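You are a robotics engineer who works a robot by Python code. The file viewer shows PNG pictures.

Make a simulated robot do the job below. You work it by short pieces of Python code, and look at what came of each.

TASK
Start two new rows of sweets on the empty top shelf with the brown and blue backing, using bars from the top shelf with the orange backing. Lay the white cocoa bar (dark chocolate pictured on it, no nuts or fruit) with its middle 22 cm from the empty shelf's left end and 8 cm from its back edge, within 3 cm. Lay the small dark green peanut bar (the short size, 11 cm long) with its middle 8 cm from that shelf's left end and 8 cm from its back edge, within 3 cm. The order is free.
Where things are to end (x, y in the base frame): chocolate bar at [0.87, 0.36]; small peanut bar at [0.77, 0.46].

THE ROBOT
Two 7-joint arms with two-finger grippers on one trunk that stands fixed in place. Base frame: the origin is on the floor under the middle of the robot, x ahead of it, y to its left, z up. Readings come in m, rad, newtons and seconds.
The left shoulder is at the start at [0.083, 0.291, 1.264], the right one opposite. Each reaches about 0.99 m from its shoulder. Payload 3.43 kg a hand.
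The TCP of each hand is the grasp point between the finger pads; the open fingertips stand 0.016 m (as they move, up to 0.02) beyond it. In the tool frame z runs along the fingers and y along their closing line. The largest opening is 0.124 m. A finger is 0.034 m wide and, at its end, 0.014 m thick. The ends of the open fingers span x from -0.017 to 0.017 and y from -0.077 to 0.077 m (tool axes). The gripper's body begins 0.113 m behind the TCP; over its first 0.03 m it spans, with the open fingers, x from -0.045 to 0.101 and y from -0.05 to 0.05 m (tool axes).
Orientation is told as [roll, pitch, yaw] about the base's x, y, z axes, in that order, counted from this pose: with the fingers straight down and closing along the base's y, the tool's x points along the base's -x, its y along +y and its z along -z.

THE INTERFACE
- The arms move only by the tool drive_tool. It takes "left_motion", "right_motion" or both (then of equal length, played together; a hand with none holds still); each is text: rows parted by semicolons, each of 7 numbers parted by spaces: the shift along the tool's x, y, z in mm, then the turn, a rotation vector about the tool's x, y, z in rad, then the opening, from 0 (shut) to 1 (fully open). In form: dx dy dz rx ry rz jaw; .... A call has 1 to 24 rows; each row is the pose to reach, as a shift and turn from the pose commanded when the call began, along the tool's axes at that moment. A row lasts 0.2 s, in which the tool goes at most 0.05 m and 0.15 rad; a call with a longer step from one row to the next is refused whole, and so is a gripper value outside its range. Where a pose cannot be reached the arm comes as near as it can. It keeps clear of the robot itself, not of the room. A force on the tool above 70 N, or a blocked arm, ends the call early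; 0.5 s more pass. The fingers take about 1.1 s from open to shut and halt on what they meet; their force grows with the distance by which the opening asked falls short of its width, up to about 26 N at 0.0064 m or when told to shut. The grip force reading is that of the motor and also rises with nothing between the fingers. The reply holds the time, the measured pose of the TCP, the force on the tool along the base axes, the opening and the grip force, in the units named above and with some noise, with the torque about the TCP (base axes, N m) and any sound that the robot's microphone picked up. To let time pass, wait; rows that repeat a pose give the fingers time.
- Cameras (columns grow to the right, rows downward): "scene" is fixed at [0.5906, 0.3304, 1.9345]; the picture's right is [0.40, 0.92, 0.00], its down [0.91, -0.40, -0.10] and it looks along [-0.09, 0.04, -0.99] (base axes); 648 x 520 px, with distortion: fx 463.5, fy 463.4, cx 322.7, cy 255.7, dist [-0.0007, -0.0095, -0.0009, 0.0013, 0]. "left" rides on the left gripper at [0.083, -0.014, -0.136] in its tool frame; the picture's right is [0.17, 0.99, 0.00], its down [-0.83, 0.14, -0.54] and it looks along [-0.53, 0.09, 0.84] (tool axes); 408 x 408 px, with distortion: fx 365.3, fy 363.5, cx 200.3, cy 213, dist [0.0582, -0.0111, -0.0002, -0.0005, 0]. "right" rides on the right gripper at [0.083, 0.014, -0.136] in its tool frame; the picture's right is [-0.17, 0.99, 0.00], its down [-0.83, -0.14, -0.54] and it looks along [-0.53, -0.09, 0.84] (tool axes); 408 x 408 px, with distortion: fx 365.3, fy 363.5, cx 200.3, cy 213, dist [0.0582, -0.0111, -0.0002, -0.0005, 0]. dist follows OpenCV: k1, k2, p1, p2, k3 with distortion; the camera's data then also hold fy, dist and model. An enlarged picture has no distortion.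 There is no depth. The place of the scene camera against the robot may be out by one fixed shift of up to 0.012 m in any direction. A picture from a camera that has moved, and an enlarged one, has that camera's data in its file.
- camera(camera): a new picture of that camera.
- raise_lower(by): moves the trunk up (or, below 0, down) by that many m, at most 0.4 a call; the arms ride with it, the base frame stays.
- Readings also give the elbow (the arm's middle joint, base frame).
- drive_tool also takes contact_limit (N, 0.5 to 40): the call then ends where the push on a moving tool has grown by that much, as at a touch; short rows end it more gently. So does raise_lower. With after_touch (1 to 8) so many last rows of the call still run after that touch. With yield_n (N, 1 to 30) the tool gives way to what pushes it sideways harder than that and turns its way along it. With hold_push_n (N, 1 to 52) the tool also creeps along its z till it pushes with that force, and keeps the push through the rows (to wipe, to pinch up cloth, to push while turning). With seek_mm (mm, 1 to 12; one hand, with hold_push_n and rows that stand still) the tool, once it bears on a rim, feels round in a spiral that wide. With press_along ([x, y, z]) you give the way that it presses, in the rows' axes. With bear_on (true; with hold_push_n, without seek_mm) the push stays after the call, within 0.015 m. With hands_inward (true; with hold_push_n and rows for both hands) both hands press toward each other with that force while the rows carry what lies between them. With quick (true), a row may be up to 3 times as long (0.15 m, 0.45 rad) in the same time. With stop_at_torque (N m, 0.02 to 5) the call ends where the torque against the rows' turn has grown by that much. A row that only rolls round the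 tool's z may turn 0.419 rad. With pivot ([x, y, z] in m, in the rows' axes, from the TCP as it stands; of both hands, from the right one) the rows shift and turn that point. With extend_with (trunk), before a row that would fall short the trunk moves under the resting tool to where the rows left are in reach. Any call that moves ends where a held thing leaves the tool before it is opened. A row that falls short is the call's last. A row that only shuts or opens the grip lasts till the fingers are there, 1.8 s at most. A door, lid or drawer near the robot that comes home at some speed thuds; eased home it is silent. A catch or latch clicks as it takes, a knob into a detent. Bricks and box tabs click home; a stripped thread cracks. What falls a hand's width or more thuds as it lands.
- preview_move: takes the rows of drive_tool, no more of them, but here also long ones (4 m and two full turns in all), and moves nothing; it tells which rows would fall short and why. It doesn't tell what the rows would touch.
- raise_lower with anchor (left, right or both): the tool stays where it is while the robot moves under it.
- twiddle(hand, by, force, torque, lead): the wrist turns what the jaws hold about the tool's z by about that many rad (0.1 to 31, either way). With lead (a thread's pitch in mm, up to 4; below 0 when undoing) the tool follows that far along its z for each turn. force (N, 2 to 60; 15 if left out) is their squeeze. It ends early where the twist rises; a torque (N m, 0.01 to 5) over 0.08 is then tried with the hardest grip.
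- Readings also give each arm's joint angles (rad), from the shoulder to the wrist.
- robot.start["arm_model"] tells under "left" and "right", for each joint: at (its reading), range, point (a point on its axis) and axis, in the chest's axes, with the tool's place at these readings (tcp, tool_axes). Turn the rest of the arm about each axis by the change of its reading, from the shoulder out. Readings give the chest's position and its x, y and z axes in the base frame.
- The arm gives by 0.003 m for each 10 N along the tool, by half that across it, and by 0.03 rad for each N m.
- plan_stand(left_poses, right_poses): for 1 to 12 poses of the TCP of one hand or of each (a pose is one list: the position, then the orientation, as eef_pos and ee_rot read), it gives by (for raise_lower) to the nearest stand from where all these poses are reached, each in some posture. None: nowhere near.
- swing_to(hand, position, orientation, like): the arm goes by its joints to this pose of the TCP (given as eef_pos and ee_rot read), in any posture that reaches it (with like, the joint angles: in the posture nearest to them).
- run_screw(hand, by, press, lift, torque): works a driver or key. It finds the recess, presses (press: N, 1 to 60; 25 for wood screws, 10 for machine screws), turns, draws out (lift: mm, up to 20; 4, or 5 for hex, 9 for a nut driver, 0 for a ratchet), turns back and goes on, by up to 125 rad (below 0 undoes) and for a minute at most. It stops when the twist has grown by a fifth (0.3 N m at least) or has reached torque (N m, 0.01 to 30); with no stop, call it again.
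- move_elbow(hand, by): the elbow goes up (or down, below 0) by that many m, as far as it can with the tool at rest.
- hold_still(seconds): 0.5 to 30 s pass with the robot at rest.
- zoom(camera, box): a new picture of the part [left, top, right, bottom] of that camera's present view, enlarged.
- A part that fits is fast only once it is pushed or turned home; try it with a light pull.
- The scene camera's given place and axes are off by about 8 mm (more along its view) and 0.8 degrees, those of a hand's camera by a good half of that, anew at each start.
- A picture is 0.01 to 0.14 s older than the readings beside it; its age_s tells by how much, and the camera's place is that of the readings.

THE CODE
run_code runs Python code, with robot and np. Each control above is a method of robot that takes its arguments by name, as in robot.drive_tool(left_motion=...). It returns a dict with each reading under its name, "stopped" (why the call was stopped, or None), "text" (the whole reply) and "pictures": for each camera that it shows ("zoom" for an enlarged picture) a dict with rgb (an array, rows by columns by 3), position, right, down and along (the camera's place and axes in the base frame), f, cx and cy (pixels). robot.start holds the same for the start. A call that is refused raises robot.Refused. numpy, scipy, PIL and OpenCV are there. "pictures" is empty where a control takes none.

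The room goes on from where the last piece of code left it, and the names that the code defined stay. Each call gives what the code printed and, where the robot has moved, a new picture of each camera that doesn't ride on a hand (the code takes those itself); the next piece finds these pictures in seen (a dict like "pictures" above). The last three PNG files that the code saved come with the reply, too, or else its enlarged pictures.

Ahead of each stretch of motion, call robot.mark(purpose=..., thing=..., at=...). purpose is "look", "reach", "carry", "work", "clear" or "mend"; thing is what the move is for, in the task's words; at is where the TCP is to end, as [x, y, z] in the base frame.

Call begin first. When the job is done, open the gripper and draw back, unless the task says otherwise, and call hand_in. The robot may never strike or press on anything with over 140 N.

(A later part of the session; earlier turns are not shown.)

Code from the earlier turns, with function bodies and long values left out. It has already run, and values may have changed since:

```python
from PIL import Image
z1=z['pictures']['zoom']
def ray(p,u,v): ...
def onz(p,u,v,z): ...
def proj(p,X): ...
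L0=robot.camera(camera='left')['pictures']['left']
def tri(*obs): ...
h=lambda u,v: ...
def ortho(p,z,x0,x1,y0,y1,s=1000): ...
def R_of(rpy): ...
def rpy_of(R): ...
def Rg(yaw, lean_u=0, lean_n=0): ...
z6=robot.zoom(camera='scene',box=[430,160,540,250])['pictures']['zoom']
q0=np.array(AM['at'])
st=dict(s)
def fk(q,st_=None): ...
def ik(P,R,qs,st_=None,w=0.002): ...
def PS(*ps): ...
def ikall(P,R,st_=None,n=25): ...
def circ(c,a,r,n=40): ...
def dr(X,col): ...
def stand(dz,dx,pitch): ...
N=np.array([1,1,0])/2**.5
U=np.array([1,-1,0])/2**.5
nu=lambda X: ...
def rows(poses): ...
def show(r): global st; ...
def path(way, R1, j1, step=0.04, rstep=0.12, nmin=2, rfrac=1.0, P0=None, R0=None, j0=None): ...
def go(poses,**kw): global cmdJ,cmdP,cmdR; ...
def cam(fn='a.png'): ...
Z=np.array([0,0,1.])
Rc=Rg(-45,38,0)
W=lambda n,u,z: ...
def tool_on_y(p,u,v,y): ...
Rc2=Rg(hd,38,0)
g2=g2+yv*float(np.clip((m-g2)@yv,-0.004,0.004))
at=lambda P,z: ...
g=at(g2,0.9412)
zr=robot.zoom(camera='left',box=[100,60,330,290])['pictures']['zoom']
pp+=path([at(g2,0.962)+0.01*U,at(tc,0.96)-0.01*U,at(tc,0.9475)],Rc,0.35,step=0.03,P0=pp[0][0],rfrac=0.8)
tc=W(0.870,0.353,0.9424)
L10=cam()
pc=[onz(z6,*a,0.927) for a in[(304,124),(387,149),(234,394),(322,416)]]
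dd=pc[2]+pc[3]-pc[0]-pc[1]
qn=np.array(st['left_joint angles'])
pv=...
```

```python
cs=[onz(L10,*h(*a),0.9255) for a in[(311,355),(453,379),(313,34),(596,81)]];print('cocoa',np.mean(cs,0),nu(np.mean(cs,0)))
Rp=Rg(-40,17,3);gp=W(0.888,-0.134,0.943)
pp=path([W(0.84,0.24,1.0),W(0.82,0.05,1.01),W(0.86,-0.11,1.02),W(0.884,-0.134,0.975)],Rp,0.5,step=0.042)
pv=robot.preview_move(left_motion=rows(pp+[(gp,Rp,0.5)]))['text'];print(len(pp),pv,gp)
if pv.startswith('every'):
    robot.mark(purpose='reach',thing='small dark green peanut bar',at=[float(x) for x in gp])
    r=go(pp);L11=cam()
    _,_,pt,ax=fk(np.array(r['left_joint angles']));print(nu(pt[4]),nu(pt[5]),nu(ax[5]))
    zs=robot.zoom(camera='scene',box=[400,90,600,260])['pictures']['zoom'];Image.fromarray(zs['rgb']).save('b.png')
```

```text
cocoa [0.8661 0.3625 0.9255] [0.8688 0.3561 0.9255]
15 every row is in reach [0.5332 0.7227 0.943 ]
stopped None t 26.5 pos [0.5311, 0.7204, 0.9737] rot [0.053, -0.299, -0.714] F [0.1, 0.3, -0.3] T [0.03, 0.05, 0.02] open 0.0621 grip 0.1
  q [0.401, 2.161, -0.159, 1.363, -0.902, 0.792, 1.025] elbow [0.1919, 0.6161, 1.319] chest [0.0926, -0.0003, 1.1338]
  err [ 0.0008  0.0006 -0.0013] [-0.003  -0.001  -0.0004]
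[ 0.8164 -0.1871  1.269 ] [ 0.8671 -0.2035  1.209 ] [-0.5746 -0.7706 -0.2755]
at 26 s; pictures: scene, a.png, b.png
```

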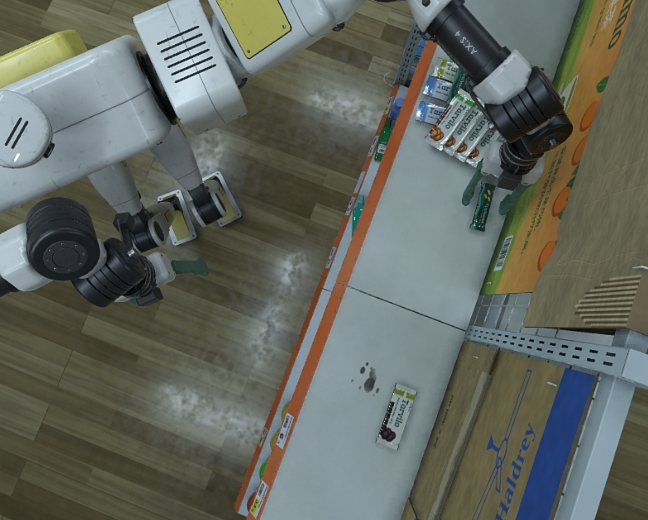

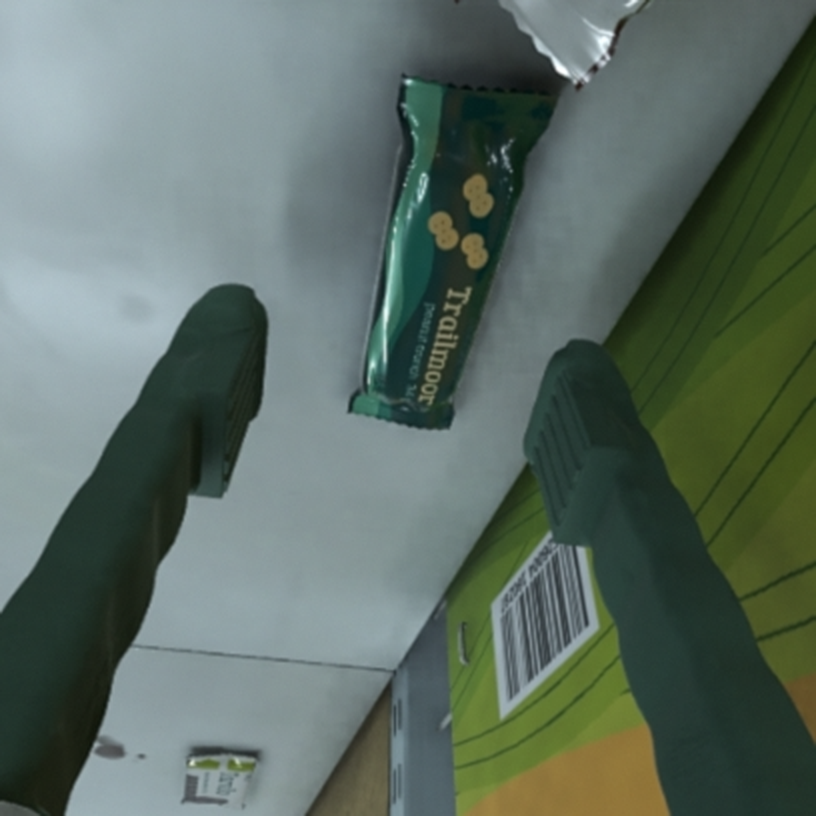

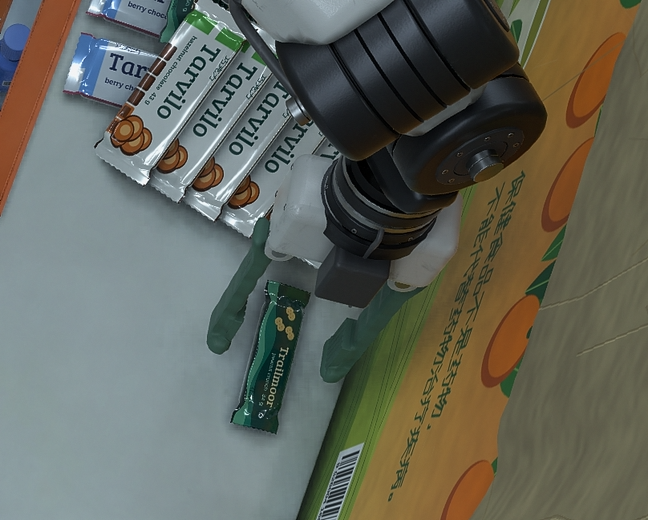

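```python
for a,b in[((402,74),(797,437)),((348,412),(647,518))]:
    X,e=tri((L11,*h(*a)),(L0,*h(*b)));print(nu(X),e)
ps=[onz(L11,*h(*a),0.928) for a in[(402,74),(559,94),(348,412),(450,430)]]
print([nu(x) for x in ps],nu(np.mean(ps,0)))
dd=ps[2]+ps[3]-ps[0]-ps[1];print('len',np.linalg.norm(dd)/2,np.degrees(np.arctan2(dd[1],dd[0])))
print('sides',nu(onz(L11,*h(381,265),0.928)),nu(onz(L11,*h(497,280),0.928)))
print('wall',nu(onz(L11,*h(815,14),0.92)),nu(onz(L11,*h(604,342),0.92)),nu(onz(L11,*h(448,590),0.92)))
for n in(0.89,0.893,0.896):
    P=W(n,-0.134,0.942);print(n,[nu(P+Rp@np.array(v)).round(3) for v in[(-.03,.052,-.1),(-.045,.05,-.113),(-.03,.055,-.16)]])
```

```text
[ 0.8717 -0.1857  0.931 ] [0.0007, 0.0007]
[ 0.8808 -0.0799  0.9288] [0.0005, 0.0005]
[array([ 0.8716, -0.185 ,  0.928 ]), array([ 0.9042, -0.1889,  0.928 ]), array([ 0.8806, -0.0796,  0.928 ]), array([ 0.9144, -0.0788,  0.928 ])] [ 0.8927 -0.1331  0.928 ]
len 0.10816056614993522 -39.91247707343131
sides [ 0.878  -0.1377  0.928 ] [ 0.9083 -0.1403  0.928 ]
wall [ 0.9497 -0.2118  0.92  ] [ 0.9498 -0.1201  0.92  ] [0.9505 0.0415 0.92  ]
0.89 [array([ 0.936, -0.139,  1.049]), array([ 0.934, -0.128,  1.066]), array([ 0.935, -0.156,  1.106])]
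0.893 [array([ 0.939, -0.139,  1.049]), array([ 0.937, -0.128,  1.066]), array([ 0.938, -0.156,  1.106])]
0.896 [array([ 0.942, -0.139,  1.049]), array([ 0.94 , -0.128,  1.066]), array([ 0.941, -0.156,  1.106])]
at 26 s; pictures: none, as the robot has not moved
```

```python
gp=W(0.8895,-0.135,0.943)
pp=[(W(0.8875,-0.135,0.964),Rp,0.46),(at(gp,0.955),Rp,0.43),(at(gp,0.949),Rp,0.43)]+[(at(gp,z),Rp,0.43) for z in(0.946,0.944,0.942,0.940,0.938,0.936)]
r=go(pp,contact_limit=3.5);L12=cam('b.png')
zt=r['left_eef_pos'][2]
if r['stopped'] and zt<0.947:
    cmdP=at(gp,zt);cmdR=Rp
    g=at(gp,zt-0.0008)
    r=go([(at(gp,zt-0.0003),Rp,0.33),(g,Rp,0.245),(g,Rp,0.245)])
    L13=cam()
```

```text
stopped stopped in row 7 (left hand): the force on the tool changed by as much as was asked; the commanded pose now lies on the row's line, as far along as the tool got t 28.8 pos [0.5333, 0.7243, 0.9432] rot [0.051, -0.295, -0.715] F [-0.3, 0.4, -0.3] T [0.04, 0.0, -0.01] open 0.0535 grip 0.0
  q [0.361, 2.119, -0.148, 1.365, -0.871, 0.749, 1.028] elbow [0.193, 0.6256, 1.3002] chest [0.0924, -0.0004, 1.1338]
t: 28.8
left_eef_pos: [0.5333, 0.7243, 0.9432]
left_ee_rot: [0.051, -0.295, -0.715]
left_ft_force: [-0.3, 0.4, -0.3]
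left_wrist_torque: [0.04, 0.0, -0.01]
left_opening: 0.0535
left_finger_force: 0.0
left_joint angles: [0.361, 2.119, -0.148, 1.365, -0.871, 0.749, 1.028]
left_elbow: [0.193, 0.6256, 1.3002]
right_eef_pos: [0.4286, 0.0675, 1.0447]
right_ee_rot: [-0.004, -0.001, -0.001]
right_ft_force: [-0.7, -0.1, 0.4]
right_wrist_torque: [0.01, 0.01, -0.01]
right_opening: 0.1239
right_finger_force: 0.1
right_joint angles: [2.889, -0.103, -1.529, 1.663, -1.463, 0.66, -2.896]
right_elbow: [0.4053, -0.2201, 1.3592]
left joints allow a turn about the tool's z of: [4.887, -2.269]
trunk travel left (down, up): [-0.271, 0.32]
chest position: [0.0924, -0.0004, 1.1338]
chest axes: [[0.7988, 0.0, -0.6016], [0.0, 1.0, 0.0], [0.6016, 0.0, 0.7988]]
stopped in row 7 (left hand): the force on the tool changed by as much as was asked; the commanded pose now lies on the row's line, as far along as the tool got
  err [-0.0002 -0.0001  0.0072] [-0.0019  0.0033 -0.002 ]
stopped None t 30.2 pos [0.5336, 0.7246, 0.9433] rot [0.051, -0.295, -0.715] F [0.1, 0.2, 0.6] T [0.02, -0.04, 0.0] open 0.0304 grip 0.1
  q [0.361, 2.117, -0.148, 1.367, -0.869, 0.745, 1.028] elbow [0.1942, 0.6254, 1.3017] chest [0.0925, -0.0004, 1.1338]
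  err [0.0001 0.0002 0.0009] [-0.0019  0.0033 -0.002 ]
at 30 s; pictures: scene, b.png, a.png
```

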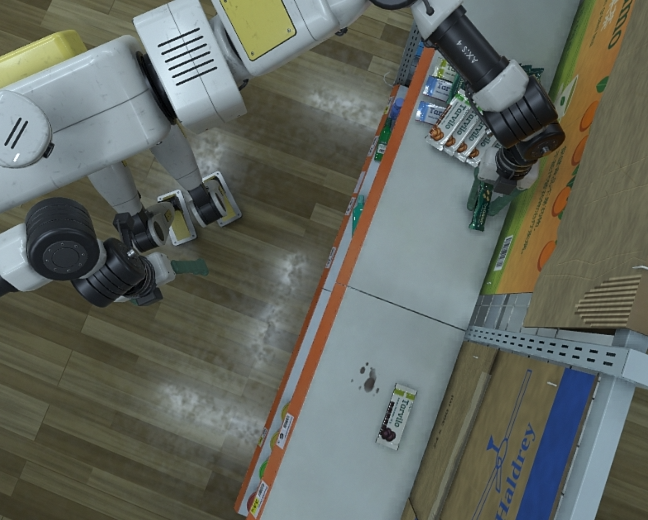

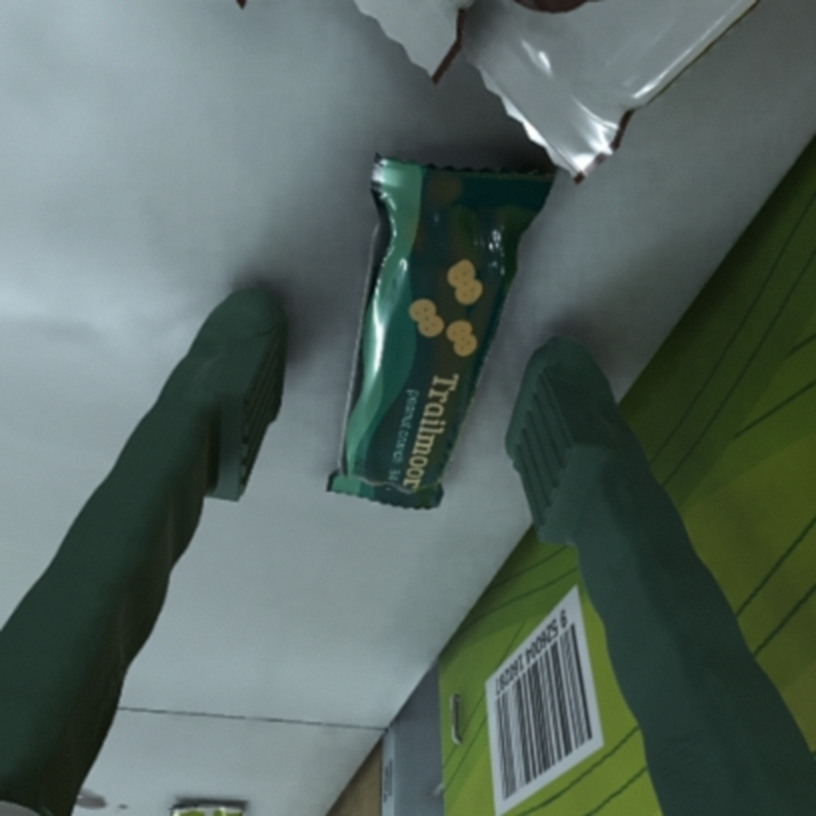

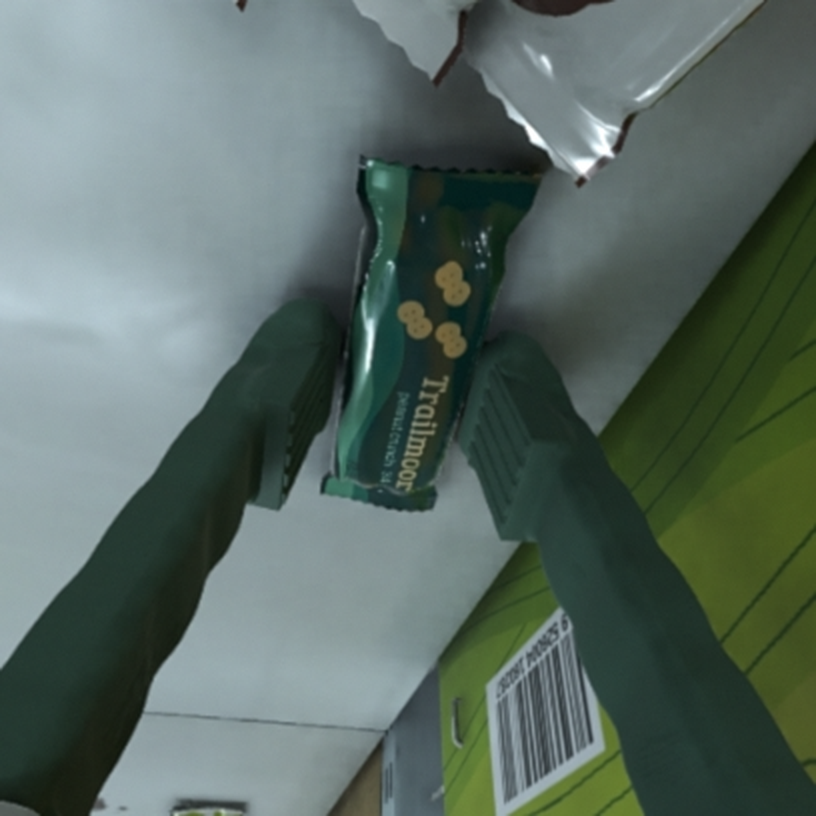

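```python
g=at(gp,0.942)
r=go([(g,Rp,0.203)])
L14=cam()
```

```text
stopped None t 31.0 pos [0.5336, 0.7247, 0.9432] rot [0.051, -0.295, -0.715] F [0.2, 0.6, -0.7] T [-0.04, -0.01, 0.04] open 0.0292 grip 12.6
  q [0.361, 2.117, -0.148, 1.367, -0.869, 0.745, 1.028] elbow [0.1942, 0.6254, 1.3017] chest [0.0925, -0.0004, 1.1338]
  err [0.0001 0.0003 0.0012] [-0.0019  0.0033 -0.002 ]
at 31 s; pictures: scene, a.png
```

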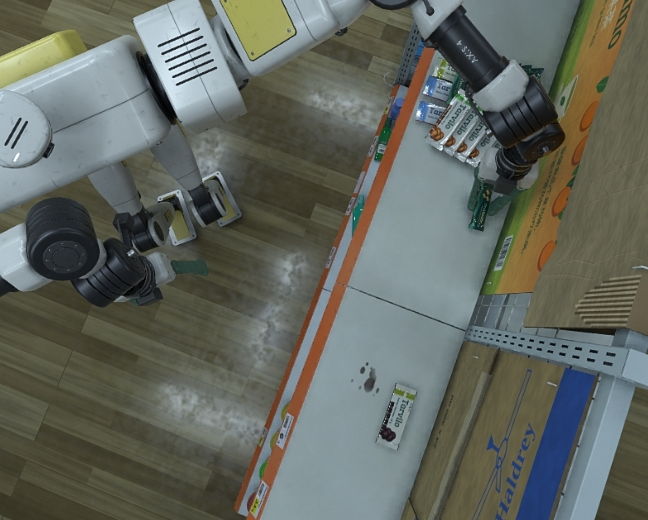

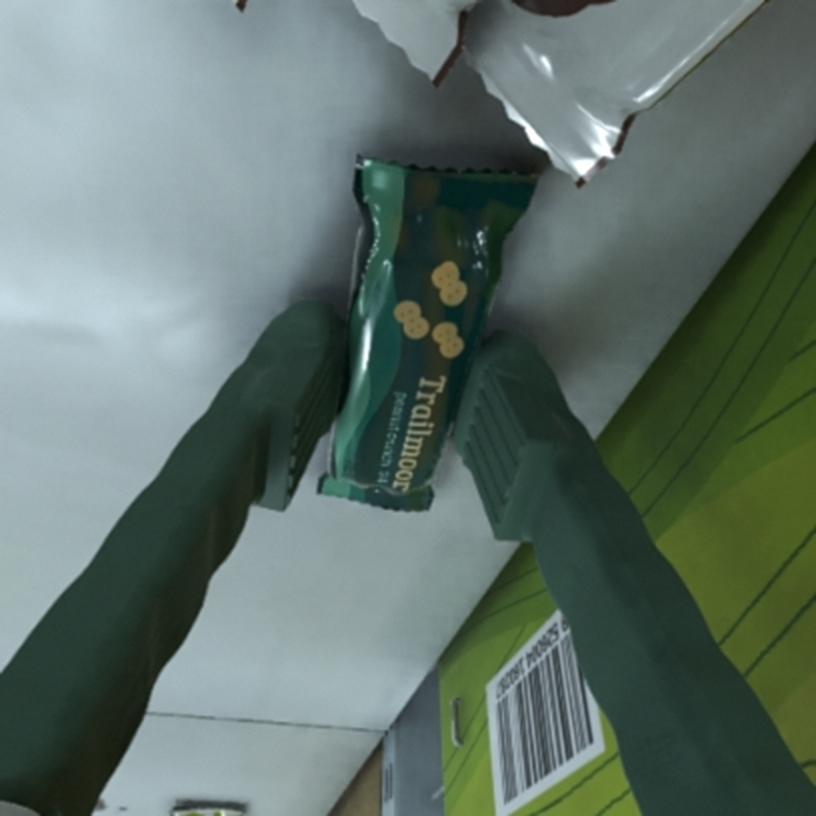

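```python
Rq=Rg(-45,17,3);tp=W(0.870,0.214,0.9428)
p1=W(0.8888,-0.132,0.949)
pp=[(p1,Rp,0.203)]+path([W(0.865,-0.10,0.972),W(0.858,0.19,0.968),at(tp,0.949)],Rq,0.203,step=0.036,P0=p1,rfrac=0.8)
pv=robot.preview_move(left_motion=rows(pp+[(tp-0.002*Z,Rq,0.203)]))['text'];print(len(pp),pv,tp)
if pv.startswith('every'):
    robot.mark(purpose='carry',thing='small dark green peanut bar',at=[float(x) for x in tp])
    r=go(pp);L15=cam()
```

```text
14 every row is in reach [0.7665 0.4639 0.9428]
stopped None t 34.3 pos [0.7653, 0.4633, 0.9518] rot [0.056, -0.297, -0.802] F [0.0, -0.3, -0.4] T [0.04, 0.03, -0.01] open 0.0292 grip 13.3
  q [-0.269, 2.552, 0.49, 1.171, -0.74, 0.75, 1.504] elbow [0.3837, 0.4942, 1.2987] chest [0.0928, -0.0002, 1.1336]
  err [-0.0012 -0.0006  0.0028] [ 0.0003 -0.0014 -0.0002]
at 34 s; pictures: scene, a.png
```

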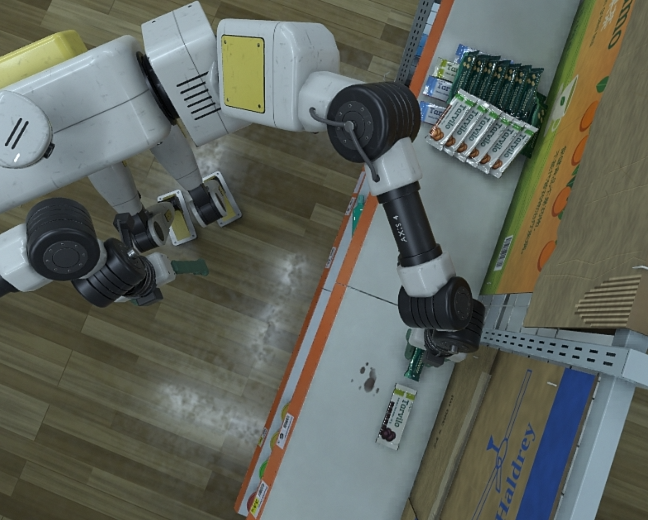

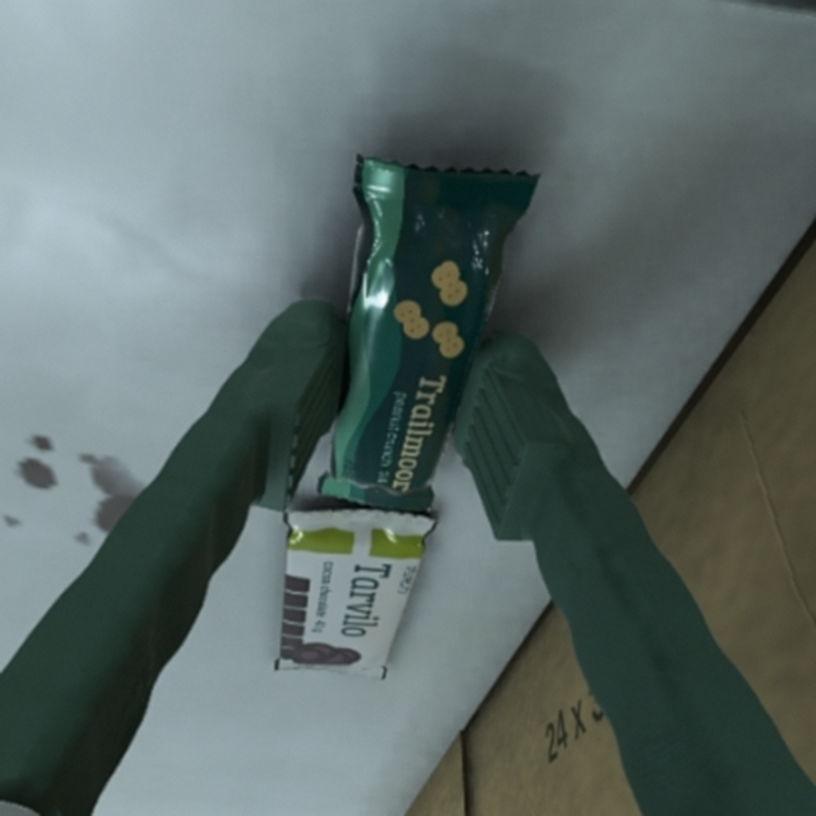

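```python
tp=W(0.870,0.214,0.9423)
r=go([(at(tp,0.9455),Rq,0.203),(at(tp,0.9435),Rq,0.203),(tp,Rq,0.203)])
end=np.array([0.47,0.45,1.08])
p1=tp+0.02*Z-0.004*U
pp=[(tp,Rq,0.30),(tp+0.002*Z,Rq,0.40),(tp+0.007*Z-0.001*U,Rq,0.44),(p1,Rq,0.44)]
pp2=path([tp+0.10*Z-0.04*U-0.02*N,end],Rg(-40,20,0),1.0,step=0.045,P0=p1,j0=0.44)
pv=robot.preview_move(left_motion=rows(pp+pp2))['text'];print(len(pp+pp2),pv)
if pv.startswith('every') and r['left_eef_pos'][2]<0.946:
    robot.mark(purpose='clear',thing='small dark green peanut bar',at=[float(x) for x in end])
    r=go(pp+pp2);L16=cam()
    ze=robot.zoom(camera='scene',box=[330,280,510,460])['pictures']['zoom'];Image.fromarray(ze['rgb']).resize((1296,1040),Image.LANCZOS).save('b.png')
    zk=robot.zoom(camera='scene',box=[400,30,570,190])['pictures']['zoom'];Image.fromarray(np.hstack([z1['rgb'],zk['rgb']])).save('c.png')
```

```text
stopped None t 35.1 pos [0.7658, 0.4623, 0.9436] rot [0.056, -0.297, -0.802] F [0.4, 0.1, -0.1] T [0.01, 0.02, 0.0] open 0.0292 grip 12.8
  q [-0.279, 2.548, 0.494, 1.175, -0.733, 0.742, 1.506] elbow [0.3848, 0.4949, 1.297] chest [0.0926, -0.0004, 1.1336]
  err [-0.0007 -0.0016  0.0013] [ 0.0003 -0.0014 -0.0002]
14 every row is in reach
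stopped None t 38.6 pos [0.4683, 0.4512, 1.0798] rot [0.007, -0.352, -0.7] F [-1.2, 0.5, 0.1] T [0.0, -0.02, -0.01] open 0.1238 grip 0.1
  q [0.785, 2.105, 0.29, 2.105, -1.206, 0.675, 1.703] elbow [0.1094, 0.6138, 1.3256] chest [0.0923, -0.0006, 1.1337]
  err [-0.0017  0.0012 -0.0002] [ 0.0031 -0.0065  0.0005]
at 39 s; pictures: scene, a.png, b.png, c.png
```

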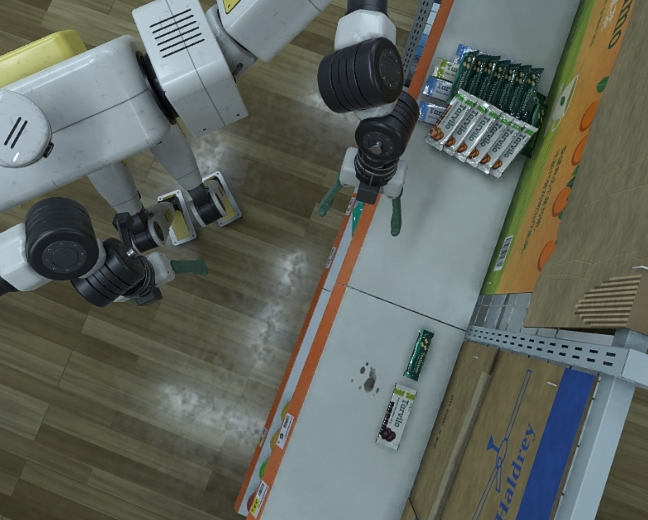

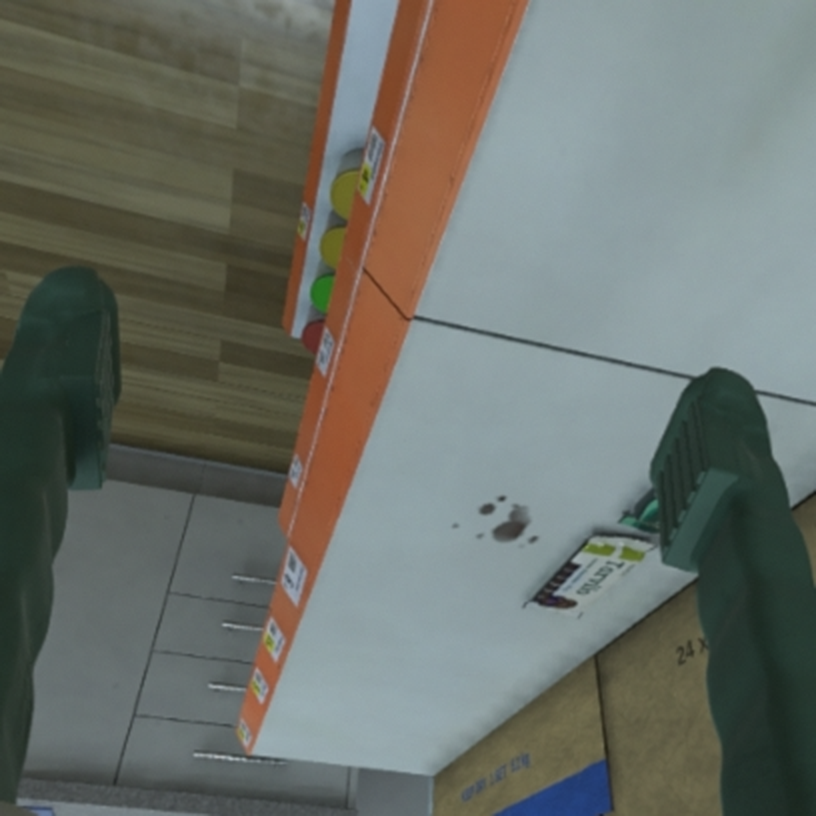

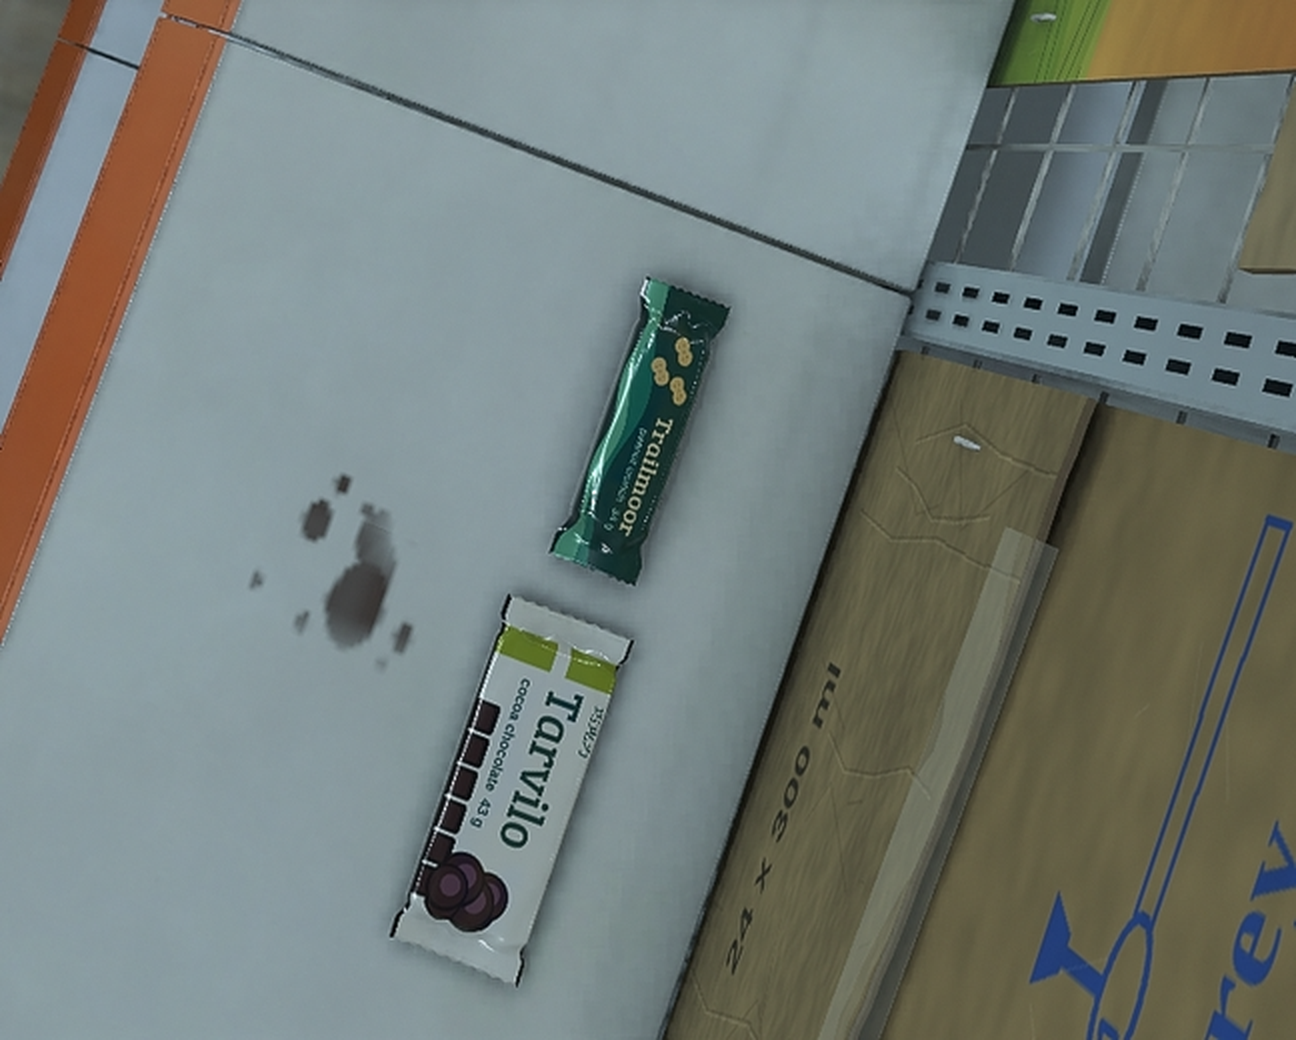

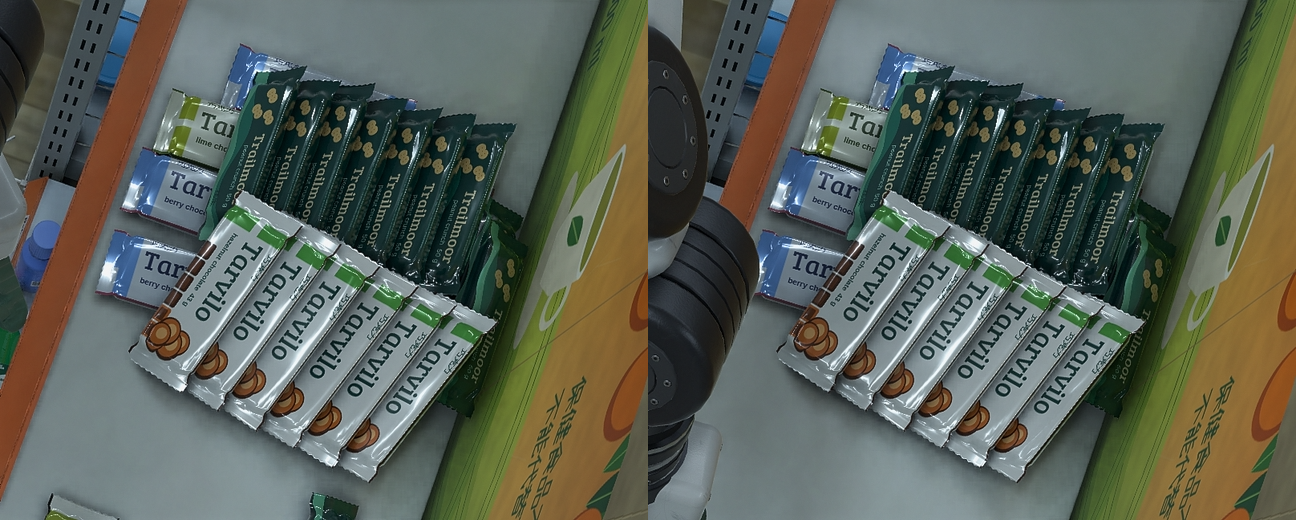

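```python
c0=onz(ze,*h(914,295),0.92);cf=onz(ze,*h(225,36),0.92);cb=onz(ze,*h(660,1038),0.92)
a=(cb-c0)/np.linalg.norm(cb-c0);b=(cf-c0)/np.linalg.norm(cf-c0)
off=np.array([0.766,0.576,0.92])-c0
for nm,px,z in[('peanut',[(647,277),(731,308),(549,554),(637,585)],0.928),('cocoa',[(508,595),(634,641),(390,937),(519,985)],0.925)]:
    m=np.mean([onz(ze,*h(*q),z) for q in px],0);print(nm,'from left',round((m-c0)@a,3),'from back',round((m-c0)@b,3),'base',m+off)
```

```text
peanut from left 0.083 from back 0.081 base [0.7693 0.46   0.928 ]
cocoa from left 0.222 from back 0.082 base [0.8686 0.3634 0.925 ]
at 39 s; pictures: none, as the robot has not moved
```

Request:
hand_in()

```text
Handed in.
```

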